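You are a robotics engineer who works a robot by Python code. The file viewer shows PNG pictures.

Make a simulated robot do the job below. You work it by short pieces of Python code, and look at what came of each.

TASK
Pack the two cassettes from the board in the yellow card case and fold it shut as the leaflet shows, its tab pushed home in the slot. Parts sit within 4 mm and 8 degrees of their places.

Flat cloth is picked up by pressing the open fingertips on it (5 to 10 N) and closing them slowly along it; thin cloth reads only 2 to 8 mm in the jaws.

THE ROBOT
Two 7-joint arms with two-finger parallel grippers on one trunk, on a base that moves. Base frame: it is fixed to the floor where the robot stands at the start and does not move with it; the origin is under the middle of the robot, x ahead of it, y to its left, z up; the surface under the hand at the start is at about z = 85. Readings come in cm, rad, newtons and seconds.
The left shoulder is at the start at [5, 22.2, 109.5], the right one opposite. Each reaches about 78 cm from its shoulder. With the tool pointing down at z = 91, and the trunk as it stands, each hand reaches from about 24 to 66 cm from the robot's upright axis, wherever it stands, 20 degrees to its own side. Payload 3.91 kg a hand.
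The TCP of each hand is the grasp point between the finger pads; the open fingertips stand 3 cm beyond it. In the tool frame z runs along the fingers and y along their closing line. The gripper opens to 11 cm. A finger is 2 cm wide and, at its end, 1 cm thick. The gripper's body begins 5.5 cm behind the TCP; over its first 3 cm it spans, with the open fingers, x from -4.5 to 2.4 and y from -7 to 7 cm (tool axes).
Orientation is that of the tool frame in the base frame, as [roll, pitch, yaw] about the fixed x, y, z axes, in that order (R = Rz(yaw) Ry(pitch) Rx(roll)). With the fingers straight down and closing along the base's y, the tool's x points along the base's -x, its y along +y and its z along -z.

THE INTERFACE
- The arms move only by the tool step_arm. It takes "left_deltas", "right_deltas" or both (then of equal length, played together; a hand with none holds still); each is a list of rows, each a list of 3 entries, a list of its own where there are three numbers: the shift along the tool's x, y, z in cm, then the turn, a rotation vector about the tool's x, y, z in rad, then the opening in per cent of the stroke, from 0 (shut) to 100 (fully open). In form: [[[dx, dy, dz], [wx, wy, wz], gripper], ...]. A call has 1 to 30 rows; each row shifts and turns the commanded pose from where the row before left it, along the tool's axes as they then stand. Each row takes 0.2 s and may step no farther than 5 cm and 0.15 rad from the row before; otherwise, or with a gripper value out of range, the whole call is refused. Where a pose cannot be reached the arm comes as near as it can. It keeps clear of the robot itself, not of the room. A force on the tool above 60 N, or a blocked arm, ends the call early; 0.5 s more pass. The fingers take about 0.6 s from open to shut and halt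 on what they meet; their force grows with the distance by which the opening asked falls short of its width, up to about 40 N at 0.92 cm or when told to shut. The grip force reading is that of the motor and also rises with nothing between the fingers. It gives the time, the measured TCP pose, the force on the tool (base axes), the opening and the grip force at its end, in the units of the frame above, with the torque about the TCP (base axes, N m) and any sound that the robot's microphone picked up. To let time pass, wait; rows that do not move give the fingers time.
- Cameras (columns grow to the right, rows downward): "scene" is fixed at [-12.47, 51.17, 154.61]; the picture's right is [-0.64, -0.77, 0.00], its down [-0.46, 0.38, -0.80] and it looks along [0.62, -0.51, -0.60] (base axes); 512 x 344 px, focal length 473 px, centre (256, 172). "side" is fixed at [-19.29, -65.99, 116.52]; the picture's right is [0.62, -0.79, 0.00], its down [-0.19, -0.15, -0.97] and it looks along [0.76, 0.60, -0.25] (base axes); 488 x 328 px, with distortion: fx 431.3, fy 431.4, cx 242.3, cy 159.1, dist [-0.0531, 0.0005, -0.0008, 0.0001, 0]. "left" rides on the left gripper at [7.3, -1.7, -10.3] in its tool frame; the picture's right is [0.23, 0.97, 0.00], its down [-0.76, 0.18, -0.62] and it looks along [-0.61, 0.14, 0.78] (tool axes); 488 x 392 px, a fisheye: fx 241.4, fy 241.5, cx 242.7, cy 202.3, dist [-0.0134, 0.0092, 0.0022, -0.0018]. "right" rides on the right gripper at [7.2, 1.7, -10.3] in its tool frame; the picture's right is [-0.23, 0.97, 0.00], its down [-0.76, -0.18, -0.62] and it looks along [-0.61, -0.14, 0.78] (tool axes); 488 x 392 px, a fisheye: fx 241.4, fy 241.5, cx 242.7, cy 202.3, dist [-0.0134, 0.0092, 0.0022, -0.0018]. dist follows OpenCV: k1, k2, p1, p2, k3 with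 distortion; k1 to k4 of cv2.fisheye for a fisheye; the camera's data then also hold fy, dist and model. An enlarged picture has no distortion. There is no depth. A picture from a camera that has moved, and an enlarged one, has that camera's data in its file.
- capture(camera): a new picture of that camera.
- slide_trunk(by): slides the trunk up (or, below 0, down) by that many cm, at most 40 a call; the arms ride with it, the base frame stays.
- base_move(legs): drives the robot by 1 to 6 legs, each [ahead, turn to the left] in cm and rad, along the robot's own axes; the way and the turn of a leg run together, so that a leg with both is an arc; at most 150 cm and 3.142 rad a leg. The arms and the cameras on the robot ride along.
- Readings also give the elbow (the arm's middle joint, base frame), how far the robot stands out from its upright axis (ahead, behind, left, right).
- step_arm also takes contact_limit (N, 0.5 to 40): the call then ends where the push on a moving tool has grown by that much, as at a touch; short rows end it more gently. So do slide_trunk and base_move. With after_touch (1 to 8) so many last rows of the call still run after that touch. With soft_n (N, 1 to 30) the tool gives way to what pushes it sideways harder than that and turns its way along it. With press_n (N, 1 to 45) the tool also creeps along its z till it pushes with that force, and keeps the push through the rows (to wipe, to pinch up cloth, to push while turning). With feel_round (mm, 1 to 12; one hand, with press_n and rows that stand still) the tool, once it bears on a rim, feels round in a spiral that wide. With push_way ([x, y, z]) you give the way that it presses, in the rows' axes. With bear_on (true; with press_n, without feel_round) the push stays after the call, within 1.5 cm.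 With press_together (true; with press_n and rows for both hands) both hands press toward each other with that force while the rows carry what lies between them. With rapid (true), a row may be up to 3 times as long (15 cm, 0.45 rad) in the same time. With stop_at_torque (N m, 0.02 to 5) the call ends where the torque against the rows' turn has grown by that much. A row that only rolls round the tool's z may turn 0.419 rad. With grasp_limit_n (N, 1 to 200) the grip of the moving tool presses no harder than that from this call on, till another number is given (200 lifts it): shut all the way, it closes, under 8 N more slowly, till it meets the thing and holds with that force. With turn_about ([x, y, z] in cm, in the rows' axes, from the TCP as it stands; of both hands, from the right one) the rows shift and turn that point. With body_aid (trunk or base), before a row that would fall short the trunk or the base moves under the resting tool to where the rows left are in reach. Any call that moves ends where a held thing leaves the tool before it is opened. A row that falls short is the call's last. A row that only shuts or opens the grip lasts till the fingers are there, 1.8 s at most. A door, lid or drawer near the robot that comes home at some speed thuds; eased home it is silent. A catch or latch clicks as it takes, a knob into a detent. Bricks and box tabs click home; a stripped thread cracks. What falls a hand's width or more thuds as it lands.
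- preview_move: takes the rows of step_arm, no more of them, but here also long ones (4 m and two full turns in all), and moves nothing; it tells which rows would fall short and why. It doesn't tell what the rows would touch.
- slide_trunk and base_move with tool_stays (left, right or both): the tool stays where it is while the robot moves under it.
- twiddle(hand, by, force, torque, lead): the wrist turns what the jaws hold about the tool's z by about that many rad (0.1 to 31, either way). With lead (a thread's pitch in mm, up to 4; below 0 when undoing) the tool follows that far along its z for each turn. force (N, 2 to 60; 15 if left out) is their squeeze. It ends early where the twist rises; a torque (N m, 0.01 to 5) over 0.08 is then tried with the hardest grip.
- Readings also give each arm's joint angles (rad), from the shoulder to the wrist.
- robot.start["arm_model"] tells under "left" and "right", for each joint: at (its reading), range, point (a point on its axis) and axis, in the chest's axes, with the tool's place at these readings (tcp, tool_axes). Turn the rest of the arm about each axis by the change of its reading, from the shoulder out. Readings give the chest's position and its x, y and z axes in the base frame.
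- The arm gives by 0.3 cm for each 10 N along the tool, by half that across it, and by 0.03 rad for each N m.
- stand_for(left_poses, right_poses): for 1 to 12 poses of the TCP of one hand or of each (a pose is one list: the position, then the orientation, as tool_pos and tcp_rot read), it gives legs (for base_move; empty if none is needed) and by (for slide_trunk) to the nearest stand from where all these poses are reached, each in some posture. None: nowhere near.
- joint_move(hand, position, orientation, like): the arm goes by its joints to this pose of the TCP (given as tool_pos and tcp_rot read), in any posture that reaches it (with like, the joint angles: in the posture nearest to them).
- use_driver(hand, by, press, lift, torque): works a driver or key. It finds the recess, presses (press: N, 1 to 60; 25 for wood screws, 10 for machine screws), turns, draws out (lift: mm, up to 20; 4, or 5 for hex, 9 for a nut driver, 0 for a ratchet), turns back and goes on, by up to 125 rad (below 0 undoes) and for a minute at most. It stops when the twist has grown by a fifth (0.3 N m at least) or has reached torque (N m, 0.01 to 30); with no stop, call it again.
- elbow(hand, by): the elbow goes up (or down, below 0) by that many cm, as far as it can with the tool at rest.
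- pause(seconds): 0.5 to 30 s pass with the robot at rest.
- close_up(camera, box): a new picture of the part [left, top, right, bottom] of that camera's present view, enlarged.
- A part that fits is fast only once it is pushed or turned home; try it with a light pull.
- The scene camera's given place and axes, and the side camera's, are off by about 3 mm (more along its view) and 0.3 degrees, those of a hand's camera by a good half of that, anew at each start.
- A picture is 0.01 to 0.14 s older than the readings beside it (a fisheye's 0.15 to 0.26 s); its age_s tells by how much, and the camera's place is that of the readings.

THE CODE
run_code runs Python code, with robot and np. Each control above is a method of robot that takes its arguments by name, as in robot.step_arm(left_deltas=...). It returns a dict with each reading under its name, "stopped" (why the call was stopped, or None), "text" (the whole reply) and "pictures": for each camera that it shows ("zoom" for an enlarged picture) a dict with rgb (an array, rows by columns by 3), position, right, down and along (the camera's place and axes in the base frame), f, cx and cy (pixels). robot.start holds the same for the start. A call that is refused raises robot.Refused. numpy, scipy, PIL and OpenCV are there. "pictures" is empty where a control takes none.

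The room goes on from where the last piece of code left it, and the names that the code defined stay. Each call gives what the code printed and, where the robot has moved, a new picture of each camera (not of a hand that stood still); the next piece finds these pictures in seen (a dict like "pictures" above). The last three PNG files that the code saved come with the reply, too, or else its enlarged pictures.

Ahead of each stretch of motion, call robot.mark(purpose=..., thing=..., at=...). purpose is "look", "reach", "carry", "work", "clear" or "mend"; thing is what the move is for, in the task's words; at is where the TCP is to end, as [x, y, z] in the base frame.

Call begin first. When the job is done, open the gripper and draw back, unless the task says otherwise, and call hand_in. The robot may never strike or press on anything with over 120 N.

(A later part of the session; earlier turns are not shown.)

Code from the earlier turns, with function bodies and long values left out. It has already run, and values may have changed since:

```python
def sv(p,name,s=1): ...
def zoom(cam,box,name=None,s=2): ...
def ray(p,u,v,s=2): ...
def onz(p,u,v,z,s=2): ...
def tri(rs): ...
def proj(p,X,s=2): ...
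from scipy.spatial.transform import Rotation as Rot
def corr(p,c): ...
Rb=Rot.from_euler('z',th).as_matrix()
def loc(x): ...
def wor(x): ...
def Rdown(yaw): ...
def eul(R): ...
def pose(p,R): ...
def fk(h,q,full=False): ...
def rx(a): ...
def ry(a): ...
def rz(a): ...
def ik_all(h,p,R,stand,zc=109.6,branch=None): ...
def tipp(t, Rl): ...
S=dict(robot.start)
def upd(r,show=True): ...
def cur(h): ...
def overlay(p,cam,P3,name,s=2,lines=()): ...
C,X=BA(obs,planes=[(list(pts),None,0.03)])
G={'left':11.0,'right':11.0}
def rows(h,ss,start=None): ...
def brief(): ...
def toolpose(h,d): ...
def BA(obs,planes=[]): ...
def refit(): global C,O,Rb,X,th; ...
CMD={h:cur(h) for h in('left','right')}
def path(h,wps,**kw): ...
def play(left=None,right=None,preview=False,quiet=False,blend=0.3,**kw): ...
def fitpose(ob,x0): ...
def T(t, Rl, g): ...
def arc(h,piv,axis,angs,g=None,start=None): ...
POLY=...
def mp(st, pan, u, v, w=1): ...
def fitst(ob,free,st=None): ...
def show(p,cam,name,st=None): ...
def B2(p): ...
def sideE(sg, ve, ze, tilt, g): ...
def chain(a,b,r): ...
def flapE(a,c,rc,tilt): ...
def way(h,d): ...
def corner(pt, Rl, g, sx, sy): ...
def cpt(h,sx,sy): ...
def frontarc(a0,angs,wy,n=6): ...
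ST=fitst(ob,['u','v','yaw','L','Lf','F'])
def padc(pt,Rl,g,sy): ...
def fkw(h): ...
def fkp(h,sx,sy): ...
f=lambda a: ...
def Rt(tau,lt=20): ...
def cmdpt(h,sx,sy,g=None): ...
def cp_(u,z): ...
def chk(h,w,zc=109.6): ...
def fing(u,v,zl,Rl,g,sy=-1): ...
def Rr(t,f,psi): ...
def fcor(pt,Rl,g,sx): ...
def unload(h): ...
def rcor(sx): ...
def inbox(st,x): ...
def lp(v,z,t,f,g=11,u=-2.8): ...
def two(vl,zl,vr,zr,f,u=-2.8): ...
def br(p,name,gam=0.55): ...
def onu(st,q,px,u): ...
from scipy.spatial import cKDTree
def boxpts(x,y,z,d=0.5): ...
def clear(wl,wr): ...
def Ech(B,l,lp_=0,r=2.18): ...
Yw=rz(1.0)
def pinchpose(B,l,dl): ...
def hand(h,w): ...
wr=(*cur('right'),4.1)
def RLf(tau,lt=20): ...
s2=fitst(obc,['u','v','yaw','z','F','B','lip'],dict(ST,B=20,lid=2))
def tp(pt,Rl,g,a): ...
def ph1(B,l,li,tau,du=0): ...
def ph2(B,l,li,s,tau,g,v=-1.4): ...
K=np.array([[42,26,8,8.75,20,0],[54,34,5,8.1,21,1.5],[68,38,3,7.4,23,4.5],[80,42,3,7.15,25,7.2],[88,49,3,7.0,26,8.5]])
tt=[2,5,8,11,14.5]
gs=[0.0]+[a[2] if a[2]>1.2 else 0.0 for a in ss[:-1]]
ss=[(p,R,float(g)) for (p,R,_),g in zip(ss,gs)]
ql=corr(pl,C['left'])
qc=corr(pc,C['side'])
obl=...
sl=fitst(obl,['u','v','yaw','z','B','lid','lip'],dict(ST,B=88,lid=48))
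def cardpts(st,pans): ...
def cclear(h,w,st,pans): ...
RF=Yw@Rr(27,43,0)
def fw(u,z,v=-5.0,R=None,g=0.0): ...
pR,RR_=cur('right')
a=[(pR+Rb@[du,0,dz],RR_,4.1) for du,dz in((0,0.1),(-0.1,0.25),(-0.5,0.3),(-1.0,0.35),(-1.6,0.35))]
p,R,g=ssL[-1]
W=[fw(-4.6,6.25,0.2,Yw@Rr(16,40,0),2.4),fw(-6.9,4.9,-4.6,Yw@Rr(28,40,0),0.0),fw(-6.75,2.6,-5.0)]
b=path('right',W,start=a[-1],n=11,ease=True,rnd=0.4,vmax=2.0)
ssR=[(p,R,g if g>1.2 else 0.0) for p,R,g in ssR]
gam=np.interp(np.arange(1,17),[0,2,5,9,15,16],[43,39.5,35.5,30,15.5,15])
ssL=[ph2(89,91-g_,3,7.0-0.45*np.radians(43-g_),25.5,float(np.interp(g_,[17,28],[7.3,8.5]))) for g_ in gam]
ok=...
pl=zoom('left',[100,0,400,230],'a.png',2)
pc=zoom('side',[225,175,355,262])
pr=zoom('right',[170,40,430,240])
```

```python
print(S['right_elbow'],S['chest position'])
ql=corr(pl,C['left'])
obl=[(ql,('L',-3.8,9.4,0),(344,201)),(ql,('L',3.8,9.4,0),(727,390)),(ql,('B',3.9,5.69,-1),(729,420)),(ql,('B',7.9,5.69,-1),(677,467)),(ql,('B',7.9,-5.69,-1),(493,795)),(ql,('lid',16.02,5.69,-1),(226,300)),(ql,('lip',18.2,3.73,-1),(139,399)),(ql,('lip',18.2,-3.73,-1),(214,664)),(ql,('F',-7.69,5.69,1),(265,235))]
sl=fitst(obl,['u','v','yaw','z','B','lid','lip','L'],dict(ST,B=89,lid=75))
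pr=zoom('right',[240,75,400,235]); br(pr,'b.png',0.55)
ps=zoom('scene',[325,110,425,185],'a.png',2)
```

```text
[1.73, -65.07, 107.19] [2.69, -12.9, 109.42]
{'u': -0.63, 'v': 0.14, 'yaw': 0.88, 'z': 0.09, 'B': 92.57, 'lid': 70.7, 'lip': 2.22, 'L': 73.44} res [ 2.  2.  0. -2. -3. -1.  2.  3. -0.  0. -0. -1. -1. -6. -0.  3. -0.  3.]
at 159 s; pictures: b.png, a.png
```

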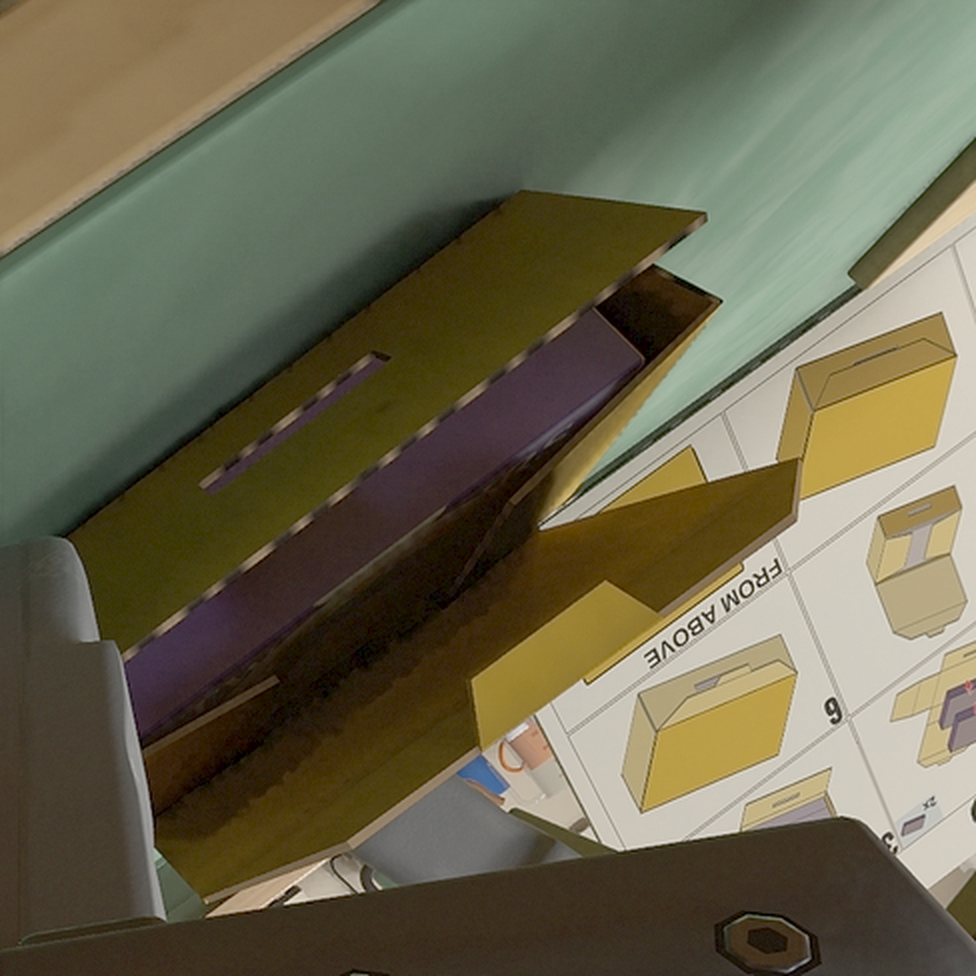

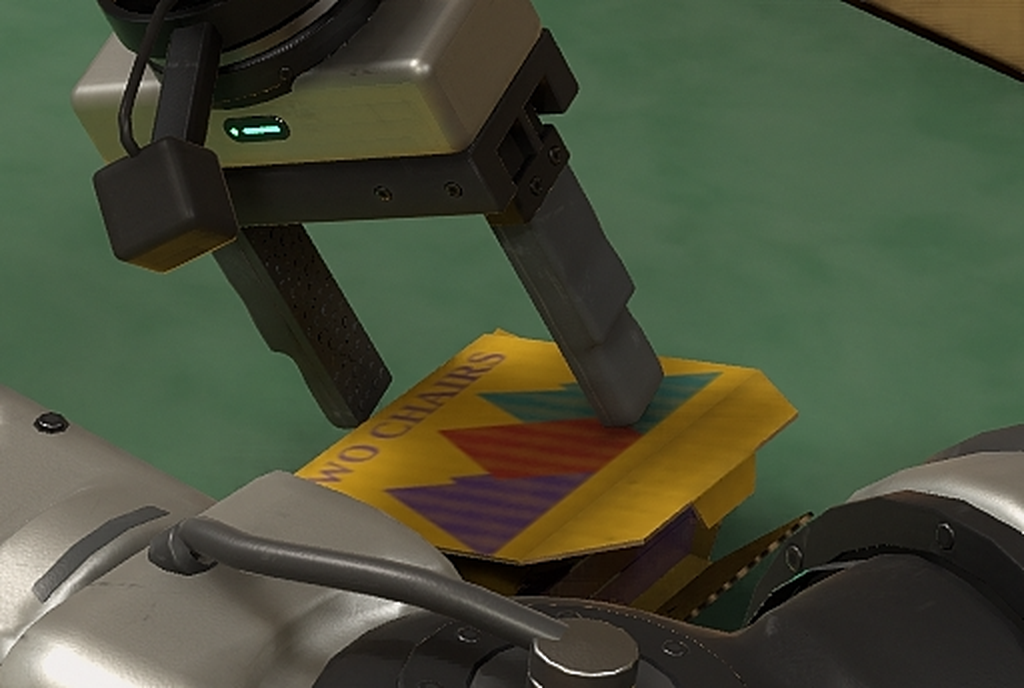

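```python
q=corr(pr,C['right'])
ob=[(q,('F',-3.9,5.69,-1),(522,191)),(q,('F',-7.69,5.69,-1),(706,212)),(q,('F',-5.24,1.74,-1),(372,350)),(q,('F',-5.73,1.74,-1),(392,357)),(q,('F',-5.24,-1.74,-1),(198,483)),(q,('F',-5.73,-1.74,-1),(212,493)),(q,('L',-3.8,9.4,0),(719,299)),
(q,('lid',16.02,5.69,1),(798,458)),(q,('lip',18.2,3.73,1),(795,514)),(q,('lip',18.2,-3.73,1),(348,843)),(q,('lid',16.02,-5.69,1),(203,897)),(q,('tab',19.1,1.07,-1),(607,580)),(q,('tab',19.1,-1.07,-1),(470,681)),(q,('tab',18.2,1.5,-1),(662,613)),(q,('tab',18.2,-1.5,-1),(483,751)),(q,('Rf',-2.92,-13.51,0),(277,680)),(q,('Lf',-2.92,13.51,0),(513,501))]
sr=fitst(ob,['u','v','yaw','z','B','lid','lip','tab','L','Lf','R','Rf','F'],sl)
p,R=cur('right'); print(inbox(sr,p+R@[-1,0.75,2.95]))
p,R=cur('left'); print(inbox(sl,p+R@[1,7.36/2,3]),inbox(sl,p+R@[1,-7.36/2,3]))
```

```text
{'u': -0.37, 'v': -0.13, 'yaw': 0.65, 'z': -0.57, 'B': 92.63, 'lid': 70.42, 'lip': -0.53, 'tab': 85.06, 'L': 74.32, 'Lf': 99.44, 'R': 78.64, 'Rf': 95.17, 'F': 50.75} res [-4. -2.  0. -0.  2.  0.  0. -0.  0.  0.  1. -1. -0.  3.  2. -0. -1. -1. -3. -1. -1. -0. -3.  2.  3. -3.  2.  4. -0. -1.  0. -0.  2. -2.]
[-6.8  -5.03  2.35]
[ 4.59 -1.51  2.56] [-2.05 -1.52  5.75]
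at 159 s; pictures: none, as the robot has not moved
```

```python
pw=zoom('right',[150,20,440,240]); qw=corr(pw,C['right'])
p,R=cur('right')
ls=[np.array([[29.9,y,84.92] for y in np.linspace(-45,-10,8)])]+[wor(np.array([mp(dict(sr,z=0),k,*a) for a in POLY[k]+POLY[k][:1]])) for k in('F','lip','tab')]+[np.array([p+R@a for a in([1,-1,3],[1,1,3],[-1,1,3],[-1,-1,3],[1,-1,3])])]
overlay(pw,'right',{},'a.png',lines=ls)
print(pw['position'],p+R@[7.2,1.7,-10.3],pr['position'],fkw('right')[0],p,C['right'])
print(np.degrees(Rot.from_matrix(fkw('right')[1]@R.T).as_rotvec()))
```

```text
[ 19.83 -37.06  91.45] [ 19.75 -37.12  91.57] [ 19.83 -37.06  91.45] [ 31.85 -35.86  88.65] [ 31.96 -35.92  88.35] [-0.05  0.2  -0.24  0.01 -0.01 -0.  ]
[0.04 0.09 0.02]
at 159 s; pictures: a.png
```

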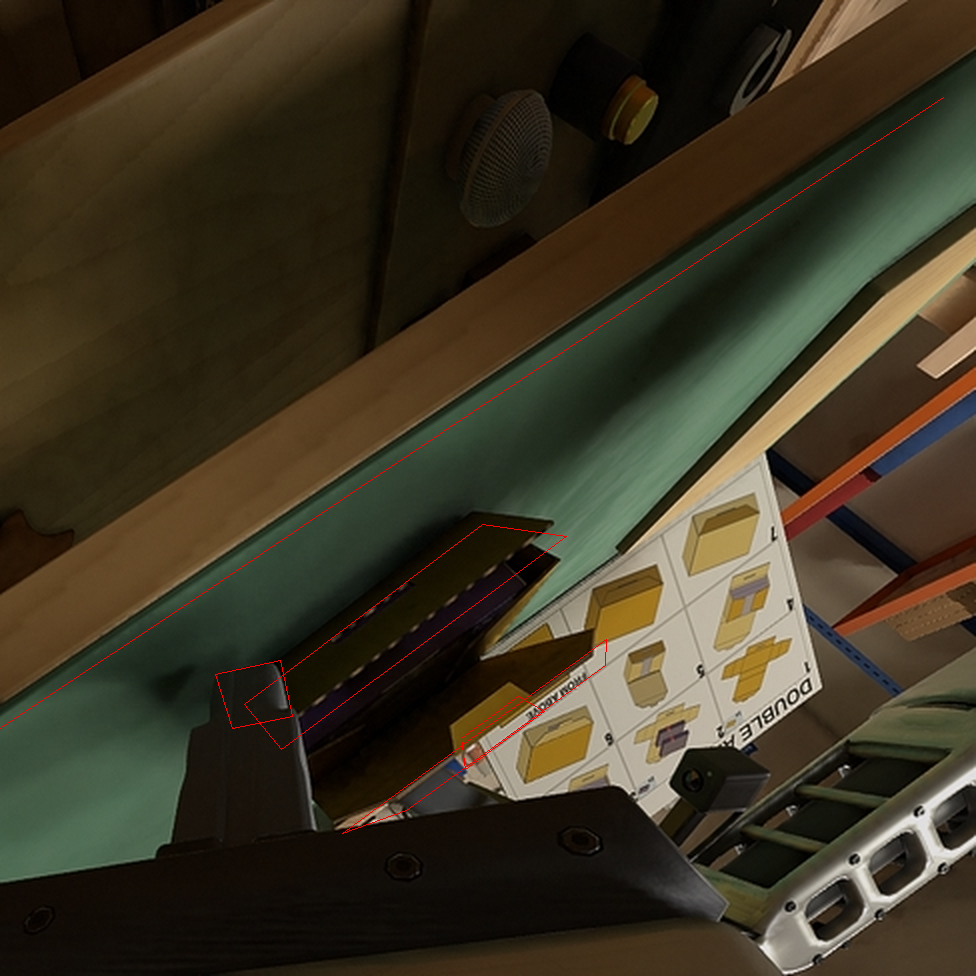

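```python
W=[fw(-6.2,2.25),fw(-3.95,1.97)]
ssR=path('right',W,n=8)
wl=(CMD['left'][0]+Rb@[-0.6,0,0],CMD['left'][1],G['left'])
ssL=[(*CMD['left'],G['left'])]*3+path('left',[wl],n=5)
robot.mark(purpose='work',thing='front wall of the card case',at=[float(v) for v in ssR[-1][0]])
r=play(left=ssL+ssL[-1:]*2,right=ssR+ssR[-1:]*2,blend=0,contact_limit=8)
pl=zoom('left',[100,0,400,230],'a.png',2)
pr=zoom('right',[230,75,400,235]); br(pr,'b.png',0.55)
```

```text
left err [0.15 0.07 0.19] [ 0.22 -0.1   0.08]
right err [-0.09  0.04  0.1 ] [-0.34  0.28 -0.03]
t 161.3 stopped None []
left tcp [ 42.74 -29.32  92.14] tip(box) [ 0.41 -2.25  4.59] rot [-79.72  23.47 -22.09] F [ 1.78  0.61 -0.8 ] M [ 0.06 -0.07  0.02] gap 7.38 0.9 q [1.506, 0.447, -1.52, 1.573, 1.943, -1.229, 0.049]
right tcp [ 34.7  -35.5   88.04] tip(box) [-5.04 -5.48  1.07] rot [  0.98 -42.27  27.35] F [-2.07  1.33  0.2 ] M [-0.01  0.    0.04] gap 0.0 29.9 q [1.459, 1.096, -1.827, 2.363, -2.367, 0.6, -1.831]
at 161 s; pictures: scene, right, left, side, a.png, b.png
```

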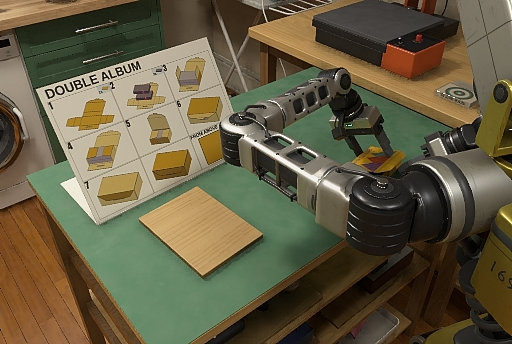

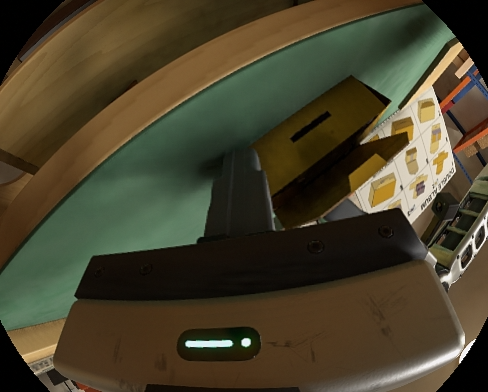

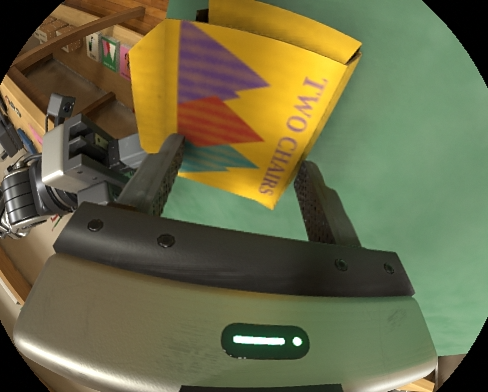

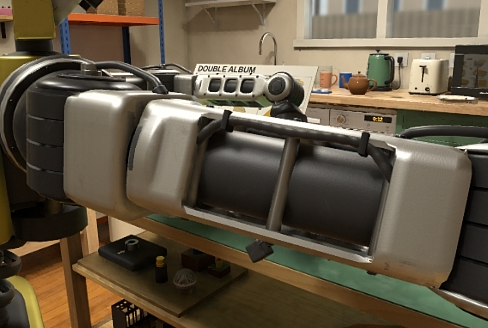

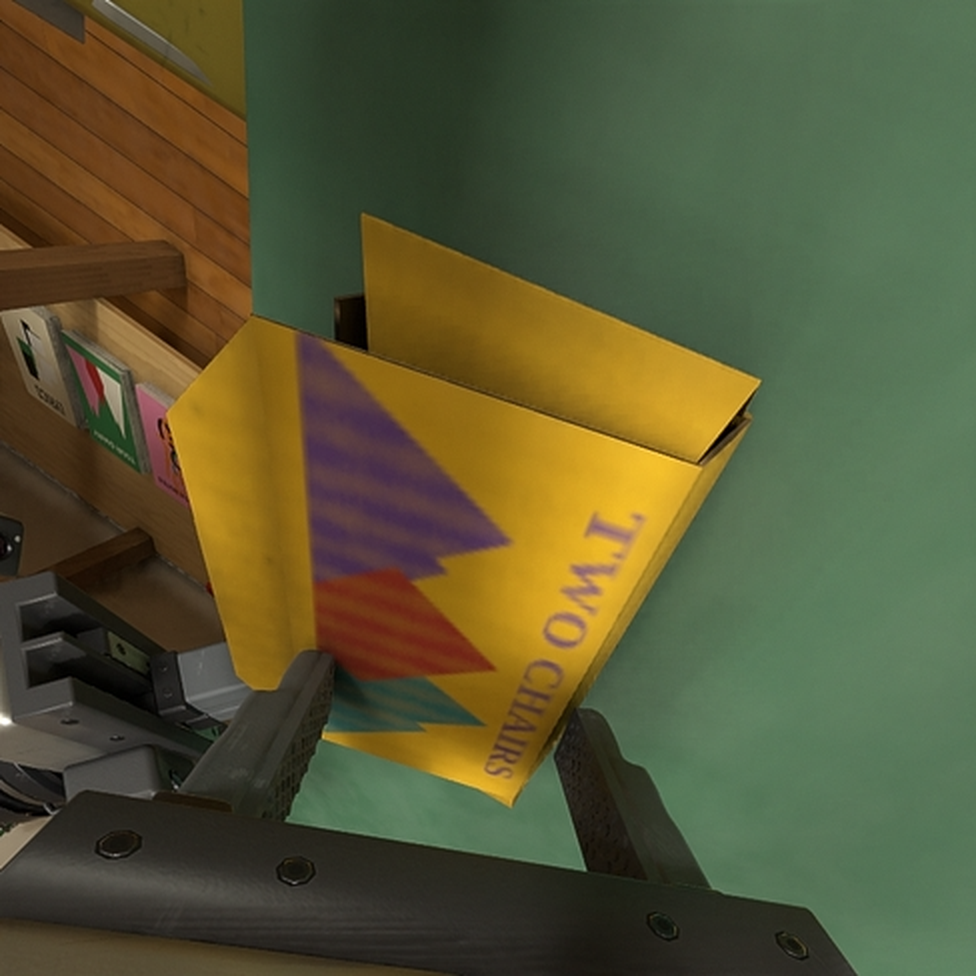

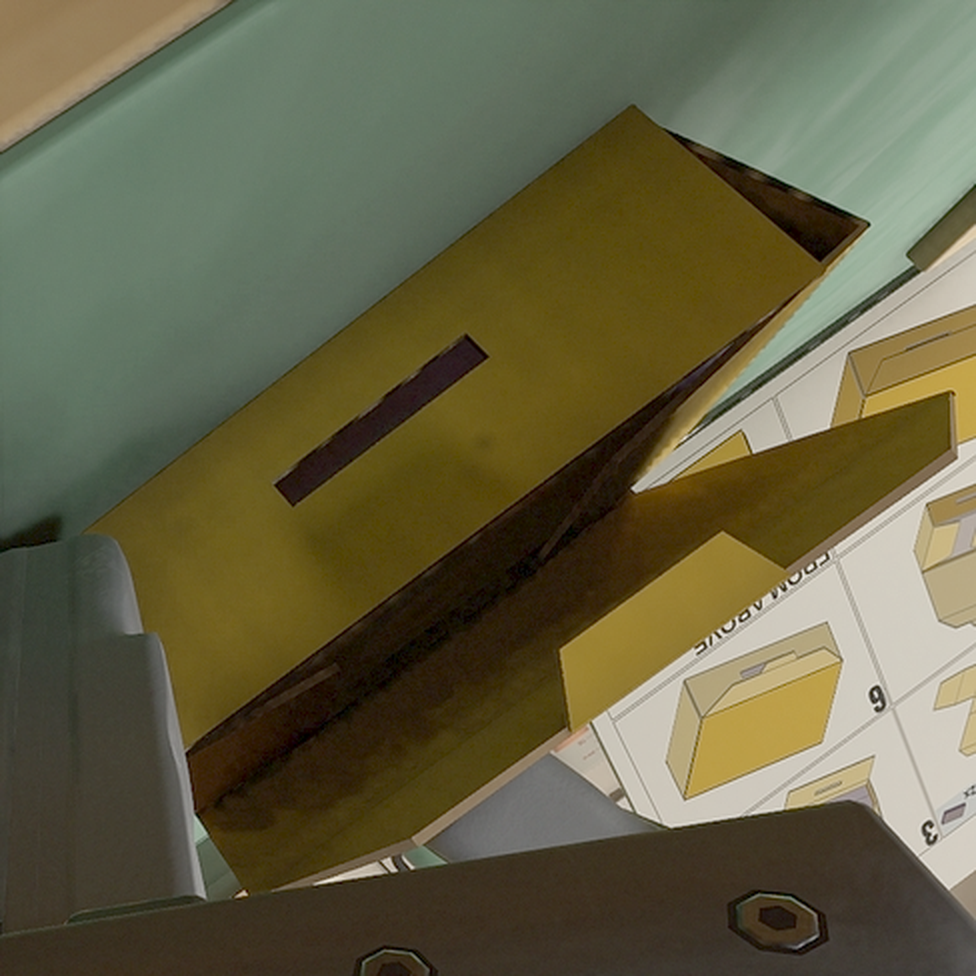

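```python
q=corr(pr,C['right']); ql=corr(pl,C['left'])
ob=[(q,('F',-3.9,5.69,-1),(633,104)),(q,('F',-7.69,5.69,-1),(823,263)),(q,('F',-5.24,1.74,-1),(466,334)),(q,('F',-5.73,1.74,-1),(489,355)),(q,('F',-5.24,-1.74,-1),(274,485)),(q,('F',-5.73,-1.74,-1),(293,507)),(q,('L',-3.8,9.4,0),(868,223)),
(q,('lid',16.02,5.69,1),(948,391)),(q,('lip',18.2,3.73,1),(952,448)),(q,('lip',18.2,-3.73,1),(413,838)),(q,('tab',19.1,1.07,-1),(722,530)),(q,('tab',19.1,-1.07,-1),(560,651)),(q,('tab',18.2,1.5,-1),(789,569)),(q,('tab',18.2,-1.5,-1),(571,731)),(q,('Rf',-2.92,-13.51,0),(338,668)),(q,('B',7.9,5.69,0),(631,490)),(q,('B',7.9,-5.69,0),(196,815))]
sr=fitst(ob,['u','v','yaw','z','B','lid','lip','tab','L','R','Rf','F'],dict(sr,F=85))
obl=[(ql,('L',-3.8,9.4,0),(362,212)),(ql,('L',3.8,9.4,0),(760,381)),(ql,('B',3.9,5.69,-1),(754,414)),(ql,('B',7.9,5.69,-1),(703,464)),(ql,('B',7.9,-5.69,-1),(513,806)),(ql,('lid',16.02,5.69,-1),(251,316)),(ql,('lip',18.2,3.73,-1),(167,416)),(ql,('lip',18.2,-3.73,-1),(237,679)),(ql,('F',-7.69,5.69,-1),(334,299))]
sl=fitst(obl,['u','v','yaw','z','B','lid','lip','L','F'],dict(sl,F=85))
p,R=cur('right'); print(inbox(sr,p+R@[-1,0.75,2.95])-[0,0,sr['z']],inbox(sr,p+R@[1,-0.75,2.95])-[0,0,sr['z']])
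p,R=cur('left'); print(inbox(sl,p+R@[1,7.36/2,3])-[0,0,sl['z']],inbox(sl,p+R@[1,-7.36/2,3])-[0,0,sl['z']])
print(S['left_mean force'],S['right_mean force'])
```

```text
{'u': -0.43, 'v': 0.18, 'yaw': 2.95, 'z': -0.09, 'B': 93.55, 'lid': 70.91, 'lip': 0.14, 'tab': 83.71, 'L': 72.31, 'R': 76.38, 'Rf': 97.06, 'F': 85.19} res [-7. -0.  1.  3. -1. -1. -2.  0. -2. -4. -0. -3. -5. -4.  1. -1. -1. -1. -3. -1. -2.  2.  3. -4.  3.  4.  2. -1. -0.  0. 11.  9.  7.  7.]
{'u': -0.39, 'v': 0.26, 'yaw': 3.38, 'z': 0.12, 'B': 93.67, 'lid': 71.82, 'lip': -0.84, 'L': 72.47, 'F': 86.0} res [ 0.  4.  1. -4. -3.  1.  2.  2.  1. -1. -0. -1. -2. -3. -0.  0. -0.  0.]
[-4.17 -5.09  2.13] [-5.67 -5.76  0.24]
[ 3.86 -1.73  2.58] [-2.78 -1.47  5.75]
[1.94, 0.39, 0.35] [-1.44, -0.25, -0.09]
at 161 s; pictures: none, as the robot has not moved
```

```python
ST.update(sl); zL=0.1; ST['z']=0
def span(uf,zf,ur,zr,yaw=None,v=-1.65,lt=20):
    g=float(np.hypot(ur-uf,zf-zr)); tau=np.degrees(np.arctan2(zf-zr,ur-uf))
    return tp(B2([ur,v,zr+zL]),rz(ST['yaw'] if yaw is None else yaw)@Rt(tau,lt),g,[1,g/2,3])
unload('left')
K=np.array([[-2.78,5.75,3.84,2.58,1.3],[-5.3,5.9,3.78,2.58,2.5],[-5.6,5.1,3.75,2.58,3.0],[-5.68,3.85,3.72,2.58,3.2],[-5.42,3.15,3.72,2.55,3.2]])
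tt=[0,5,7,10,13]
ss=[span(*[np.interp(i,tt,K[:,j]) for j in range(5)]) for i in range(1,14)]; ss+=ss[-1:]
gs=[G['left']]+[a[2] for a in ss[:-1]]; print(np.round(gs,2))
gs=[g if i<5 else (9.65 if i<12 else 9.2) for i,g in enumerate(gs)]
ss=[(p,R,float(g)) for (p,R,_),g in zip(ss,gs)]
wr=(*cur('right'),0.0); print([clear(w,wr) for w in ss])
assert play(left=ss,preview=True)
robot.mark(purpose='work',thing='lid of the card case',at=[float(v) for v in ss[-1][0]])
r=play(left=ss+ss[-1:],blend=0,contact_limit=12)
pl=zoom('left',[100,0,400,230],'a.png',2)
pr=zoom('right',[230,65,400,225]); br(pr,'b.png',0.55)
ps=zoom('scene',[325,110,425,185],'c.png',2)
```

```text
[7.3  7.8  8.26 8.73 9.2  9.67 9.67 9.68 9.6  9.53 9.49 9.37 9.26 9.16]
[4.0, 3.8, 3.6, 3.4, 3.2, 2.8, 2.5, 2.3, 2.0, 1.8, 1.7, 1.6, 1.5, 1.5]
every row is in reach
left err [-0.06  0.01  0.15] [-0.72  0.51 -0.01]
t 164.5 stopped None []
left tcp [ 40.16 -29.7   91.25] tip(box) [-1.16 -2.38  3.45] rot [-85.51   2.98 -20.87] F [ 0.38 -0.24  7.4 ] M [-0.06  0.29  0.04] gap 9.35 5.0 q [1.653, 0.41, -1.672, 1.857, 1.546, -1.126, 0.429]
right tcp [ 34.67 -35.49  88.03] tip(box) [-5.06 -5.46  1.06] rot [  1.15 -42.27  27.45] F [-0.95 -0.4  -1.  ] M [-0.01  0.04 -0.01] gap 0.0 30.3 q [1.457, 1.096, -1.827, 2.363, -2.367, 0.6, -1.831]
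at 165 s; pictures: scene, left, side, a.png, b.png, c.png
```

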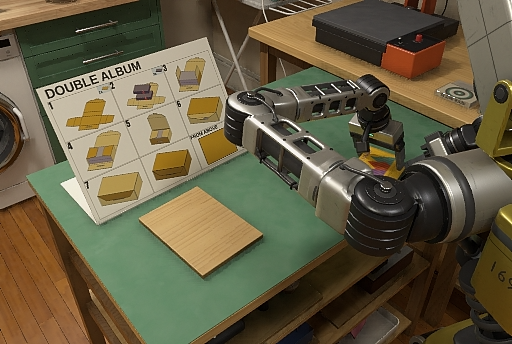

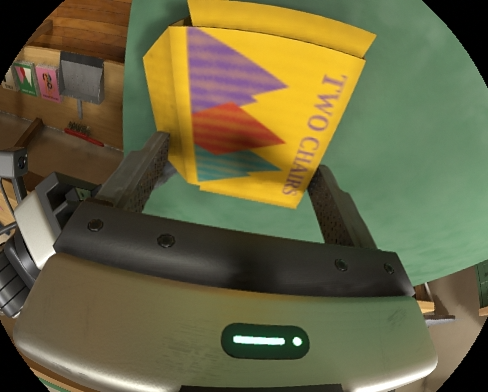

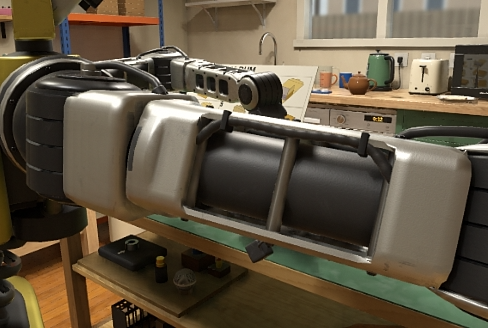

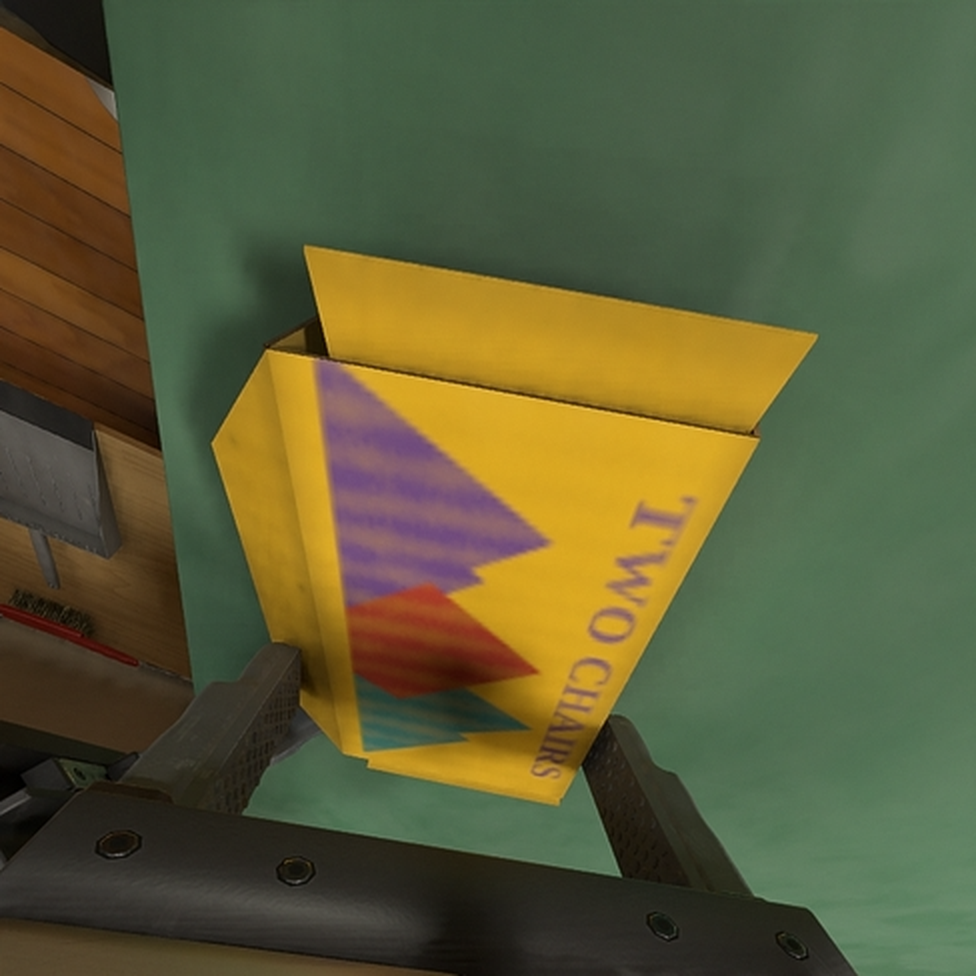

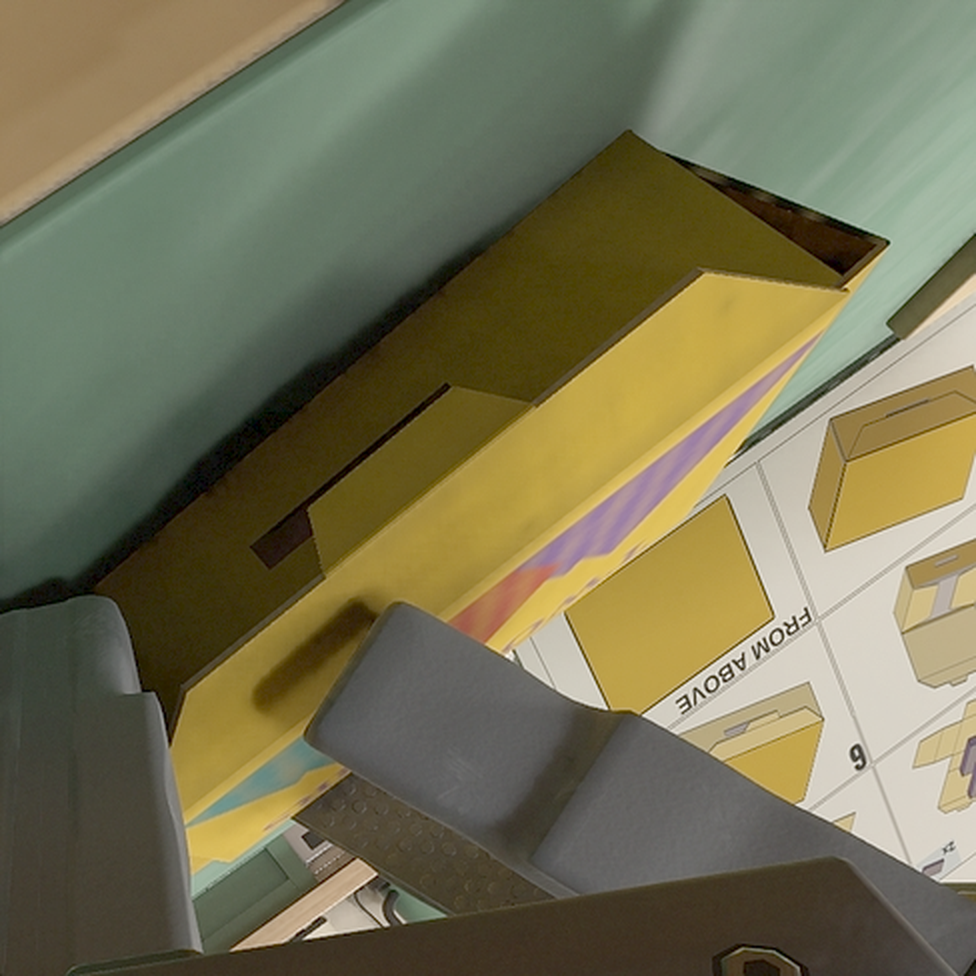

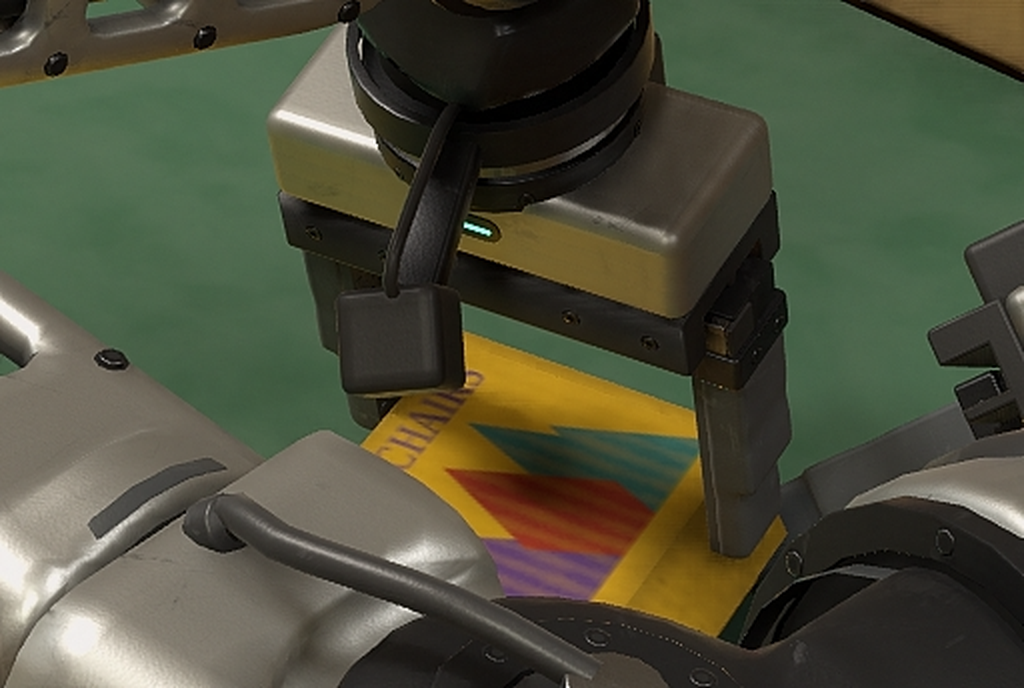

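```python
q=corr(pr,C['right']); ql=corr(pl,C['left'])
ob=[(q,('F',-3.9,5.69,-1),(629,128)),(q,('F',-5.24,1.74,-1),(445,382)),(q,('F',-5.24,-1.74,-1),(249,547)),(q,('F',-5.73,-1.74,-1),(271,570)),(q,('L',-3.8,9.4,0),(888,241)),
(q,('lip',16.02,5.69,-1),(849,293)),(q,('lip',18.2,3.73,-1),(704,274)),(q,('lip',18.2,-3.73,-1),(187,692)),(q,('tab',19.1,1.07,-1),(452,386)),(q,('tab',19.1,-1.07,-1),(307,508)),(q,('tab',18.2,1.5,-1),(532,403)),(q,('tab',18.2,-1.5,-1),(324,574))]
sr=fitst(ob,['u','v','yaw','z','B','lid','lip','tab','L','F'],dict(sr,F=88,lid=88,lip=40))
obl=[(ql,('L',-3.8,9.4,0),(304,245)),(ql,('L',3.8,9.4,0),(818,334)),(ql,('B',7.9,5.69,0),(758,435)),(ql,('B',7.9,-5.69,0),(560,799)),(ql,('lid',16.02,5.69,-1),(270,349)),(ql,('lip',18.2,3.73,-1),(212,444)),(ql,('lid',16.02,-5.69,-1),(343,754)),(ql,('R',-3.8,-9.4,0),(369,766))]
sl=fitst(obl,['u','v','yaw','z','B','lid','lip','L','R'],dict(sl,F=88,lid=88,lip=40))
p,R=cur('left'); print(inbox(sl,p+R@[1,9.35/2,3])-[0,0,sl['z']],inbox(sl,p+R@[1,-9.35/2,3])-[0,0,sl['z']])
z0=dict(sr,u=0,v=0,yaw=0,z=0)
print('hinge',mp(z0,'lid',16.02,0,0),'slot',mp(z0,'F',-5.24,0,-1),mp(z0,'F',-5.73,0,-1),mp(z0,'F',-7.69,0,-1))
for li in(60,65,70,75,80,90): print(li,mp(dict(z0,lip=li),'tab',19.1,0,-1),mp(dict(z0,lip=li),'tab',19.1,0,1))
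print(S['left_mean force'],S['right_mean force'])
```

```text
{'u': -1.03, 'v': 0.4, 'yaw': 10.69, 'z': 0.02, 'B': 93.89, 'lid': 87.67, 'lip': 21.72, 'tab': 81.71, 'L': 72.43, 'F': 75.52} res [-3. -0.  4.  0.  2.  0. -1. -2. -0. -0. -1.  1.  2. -1. -1.  3. -1.  1.  2. -2. -1.  1. -1. -0.]
{'u': -0.92, 'v': 0.38, 'yaw': 10.74, 'z': 0.33, 'B': 94.77, 'lid': 87.65, 'lip': 19.86, 'L': 72.4, 'R': 80.79} res [ 2.  2. -1. -2. -0.  1.  1.  1. -0. -1. -1. -2.  1.  2. -3.  1.]
[ 3.97 -2.36  2.41] [-5.28 -1.13  3.13]
hinge [-4.49  0.    3.76] slot [-4.31  0.    1.27] [-4.43  0.    1.75] [-4.92  0.    3.65]
60 [-4.85  0.    1.25] [-4.76  0.    1.37]
65 [-4.63  0.    1.23] [-4.55  0.    1.35]
70 [-4.41  0.    1.22] [-4.34  0.    1.36]
75 [-4.19  0.    1.24] [-4.13  0.    1.38]
80 [-3.97  0.    1.28] [-3.93  0.    1.42]
90 [-3.54  0.    1.41] [-3.53  0.    1.55]
[0.78, -0.43, 7.22] [-1.08, -0.57, -0.22]
at 165 s; pictures: none, as the robot has not moved
```

```python
ST.update(sl); ST['z']=0
rear=cmdpt('left',1,1,9.35)
ssL=arc('left',rear,rz(3.2)@[0,1,0],[1.5,3.2,4,4,4,4,4])
dU=rz(10.7)@[1,0,0]
ssR=[(CMD['right'][0]+Rb@(dU*d),CMD['right'][1],0.0) for d in(0,0.08,0.3,0.55,0.72,0.72,0.72)]
robot.mark(purpose='mend',thing='front wall of the card case',at=[float(v) for v in ssR[-1][0]])
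r=play(left=ssL,right=ssR,blend=0)
print(S['left_mean force'],S['right_mean force'])
pl=zoom('left',[100,0,400,230],'a.png',2)
pr=zoom('right',[230,65,400,225]); br(pr,'b.png',0.55)
```

```text
left err [ 0.03 -0.01 -0.02] [-0.13 -0.27  0.13]
right err [-0.05  0.1   0.05] [-0.2   0.12  0.23]
t 166.0 stopped None []
left tcp [ 40.5  -29.67  91.39] tip(box) [-0.97 -2.38  3.6 ] rot [-84.28   5.89 -20.69] F [2.52 0.03 2.6 ] M [-0.03 -0.09  0.06] gap 9.24 0.7 q [1.632, 0.421, -1.651, 1.822, 1.606, -1.127, 0.379]
right tcp [ 35.42 -35.22  87.99] tip(box) [-4.29 -5.26  1.03] rot [  1.39 -42.31  27.76] F [-4.07 -0.47  2.8 ] M [0.   0.01 0.04] gap 0.0 29.9 q [1.457, 1.073, -1.822, 2.344, -2.361, 0.6, -1.829]
[2.1, 0.67, 2.97] [-3.85, -1.07, 1.95]
at 166 s; pictures: scene, right, left, side, a.png, b.png
```

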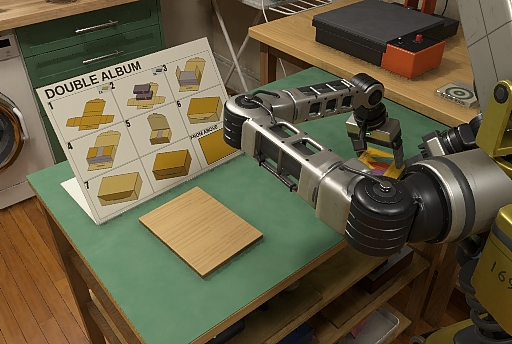

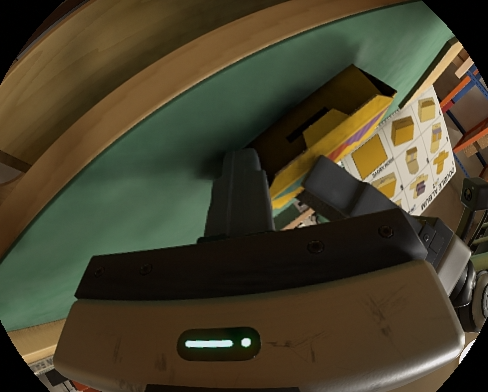

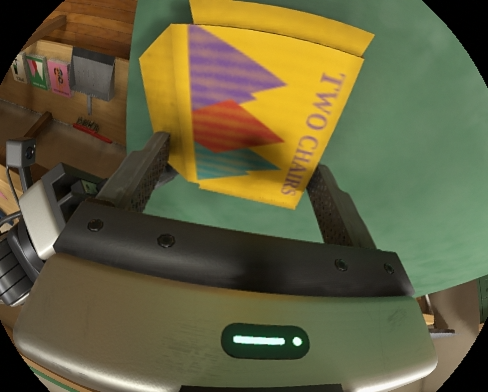

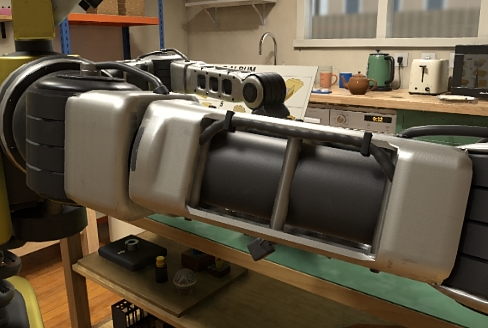

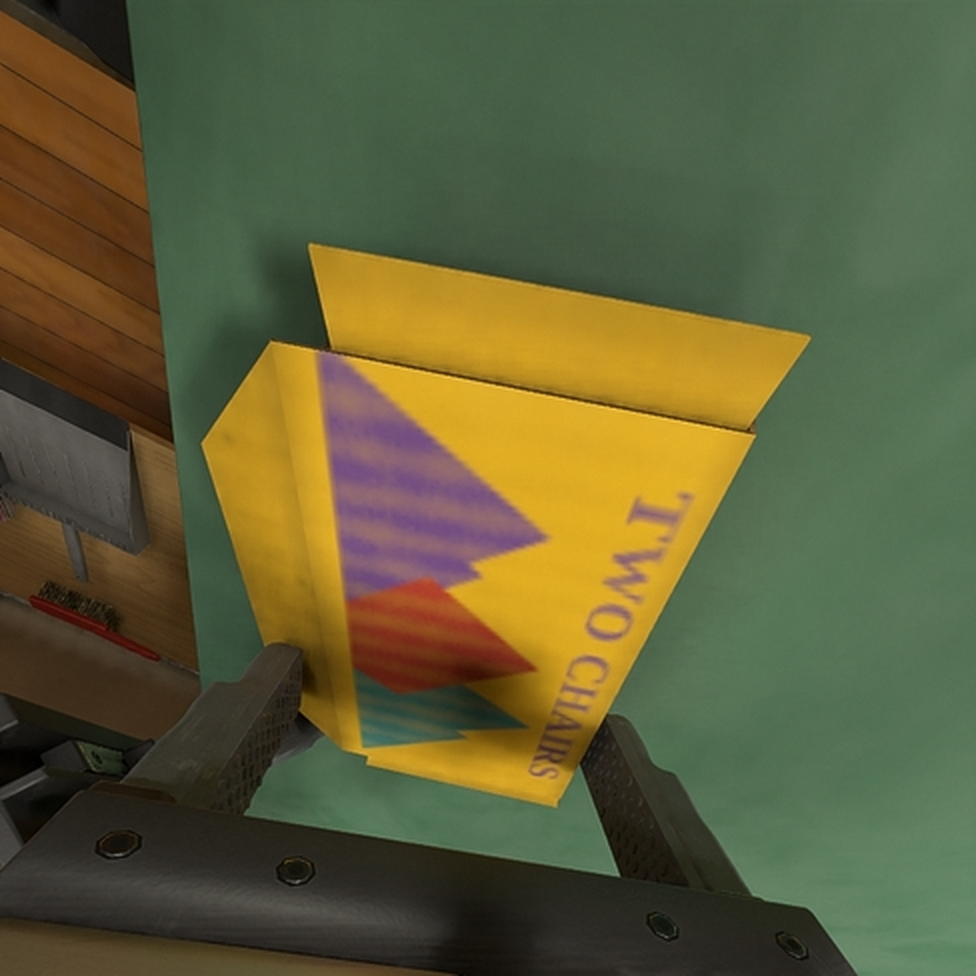

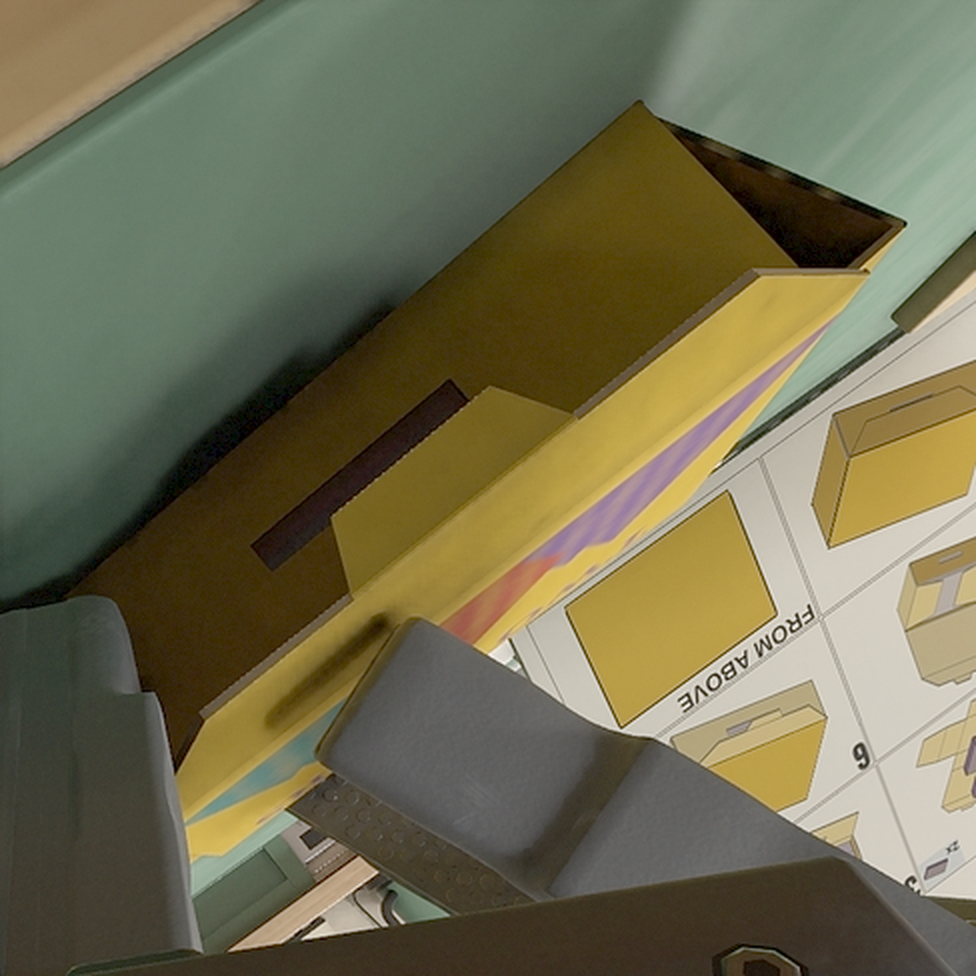

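```python
q=corr(pr,C['right']); ql=corr(pl,C['left'])
ob=[(q,('F',-3.9,5.69,-1),(640,99)),(q,('F',-5.24,1.74,-1),(449,378)),(q,('F',-5.24,-1.74,-1),(251,545)),(q,('F',-5.73,-1.74,-1),(271,571)),(q,('L',-3.8,9.4,0),(905,222)),
(q,('lip',16.02,5.69,-1),(871,275)),(q,('lip',18.2,3.73,-1),(758,276)),(q,('lip',18.2,-3.73,-1),(205,718)),(q,('tab',19.1,1.07,-1),(490,386)),(q,('tab',19.1,-1.07,-1),(331,518)),(q,('tab',18.2,1.5,-1),(574,413)),(q,('tab',18.2,-1.5,-1),(351,595))]
sr=fitst(ob,['u','v','yaw','z','B','lid','lip','tab','L','F'],dict(sr,F=88))
obl=[(ql,('L',-3.8,9.4,0),(309,243)),(ql,('L',3.8,9.4,0),(811,335)),(ql,('B',7.9,5.69,0),(754,431)),(ql,('B',7.9,-5.69,0),(557,802)),(ql,('lid',16.02,5.69,-1),(271,341)),(ql,('lip',18.2,3.73,-1),(202,443)),(ql,('lid',16.02,-5.69,-1),(343,750)),(ql,('R',-3.8,-9.4,0),(368,764))]
sl=fitst(obl,['u','v','yaw','z','B','lid','lip','L','R'],sl)
def lpts(sl):
    p,R=cur('left'); g=S['left_finger_gap']; return [inbox(sl,p+R@[sx,sy*g/2,3])-[0,0,sl['z']] for sy in(1,-1) for sx in(1,-1)]
print(lpts(sl))
z0=dict(sr,u=0,v=0,yaw=0,z=0)
print('hinge',mp(z0,'lid',16.02,0,0),mp(dict(sl,u=0,v=0,yaw=0,z=0),'lid',16.02,0,0),'slot',mp(z0,'F',-5.24,0,-1),mp(z0,'F',-5.73,0,-1),mp(z0,'F',-7.69,0,-1))
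for li in(60,65,70,75,80,90): print(li,mp(dict(z0,lip=li),'tab',19.1,0,-1),mp(dict(z0,lip=li),'tab',19.1,0,1))
p,R=cur('right'); print(inbox(sr,p+R@[-1,0.75,2.95])-[0,0,sr['z']],inbox(sr,p+R@[1,-0.75,2.95])-[0,0,sr['z']])
```

```text
{'u': -0.97, 'v': 0.37, 'yaw': 10.7, 'z': 0.03, 'B': 92.63, 'lid': 88.56, 'lip': 8.79, 'tab': 83.49, 'L': 74.03, 'F': 90.24} res [-3. -1.  4. -0.  1.  1.  2. -1. -1. -1. -1.  2.  3. -1. -1.  3. -4.  1.  1. -3.  0.  1. -1. -1.]
{'u': -0.79, 'v': 0.56, 'yaw': 10.97, 'z': 0.16, 'B': 94.61, 'lid': 86.88, 'lip': 7.94, 'L': 73.35, 'R': 76.34} res [ 1.  1. -1. -2. -1.  2.  2.  1.  0. -1. -1. -1.  0.  2. -1.  0.]
[array([ 3.88, -2.52,  2.49]), array([ 3.72, -4.39,  3.18]), array([-5.19, -1.3 ,  3.7 ]), array([-5.36, -3.17,  4.38])]
hinge [-4.4   0.    3.82] [-4.54  0.    3.77] slot [-3.97  0.    1.34] [-3.97  0.    1.83] [-3.96  0.    3.79]
60 [-4.76  0.    1.33] [-4.67  0.    1.45]
65 [-4.54  0.    1.31] [-4.47  0.    1.44]
70 [-4.32  0.    1.31] [-4.26  0.    1.44]
75 [-4.1   0.    1.32] [-4.05  0.    1.46]
80 [-3.89  0.    1.36] [-3.85  0.    1.5 ]
90 [-3.47  0.    1.49] [-3.45  0.    1.63]
[-3.57 -4.69  1.98] [-5.13 -5.17  0.09]
at 166 s; pictures: none, as the robot has not moved
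```

```python
ST.update(sl); ST['z']=0
def lmove(seq):   # (tilt about the rear pad corner, gap) -> poses with the rear pad staying put
    rear=cmdpt('left',0,1); g0=G['left']; out=[]
    for a,g in seq:
        p,R,_=arc('left',rear,rz(3.2)@[0,1,0],[a])[0]; out.append((p+R[:,1]*(g0-g)/2,R,g))
    return out
ss=lmove([(-1,9.2),(-2.2,9.2),(-3.2,8.95),(-3.7,8.7),(-3.7,8.7),(-3.7,8.7),(-3.7,8.7)])
ss=[(p,R,g) for (p,R,_),g in zip(ss,[9.2,9.2,9.2,8.7,8.7,8.7,8.7])]
robot.mark(purpose='work',thing='lip and tab of the card case',at=[float(v) for v in ss[-1][0]])
r=play(left=ss,blend=0)
print(S['left_mean force'],S['right_mean force'])
pl=zoom('left',[100,0,400,230],'a.png',2)
pr=zoom('right',[230,65,400,225]); br(pr,'b.png',0.55)
```

```text
left err [-0.1   0.02  0.14] [-0.53  0.68  0.3 ]
t 167.5 stopped None []
left tcp [ 40.4  -29.65  91.25] tip(box) [-0.93 -2.35  3.45] rot [-85.07   3.29 -20.7 ] F [0.51 0.95 8.2 ] M [0.01 0.34 0.05] gap 9.02 10.1 q [1.648, 0.412, -1.665, 1.845, 1.557, -1.131, 0.417]
right tcp [ 35.45 -35.23  87.97] tip(box) [-4.26 -5.28  1.01] rot [  1.25 -42.36  27.67] F [-3.13 -1.07  1.  ] M [0.01 0.01 0.  ] gap 0.0 30.6 q [1.456, 1.073, -1.822, 2.342, -2.361, 0.6, -1.829]
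[0.09, 0.91, 6.96] [-2.89, -1.08, 1.06]
at 168 s; pictures: scene, side, a.png, b.png
```

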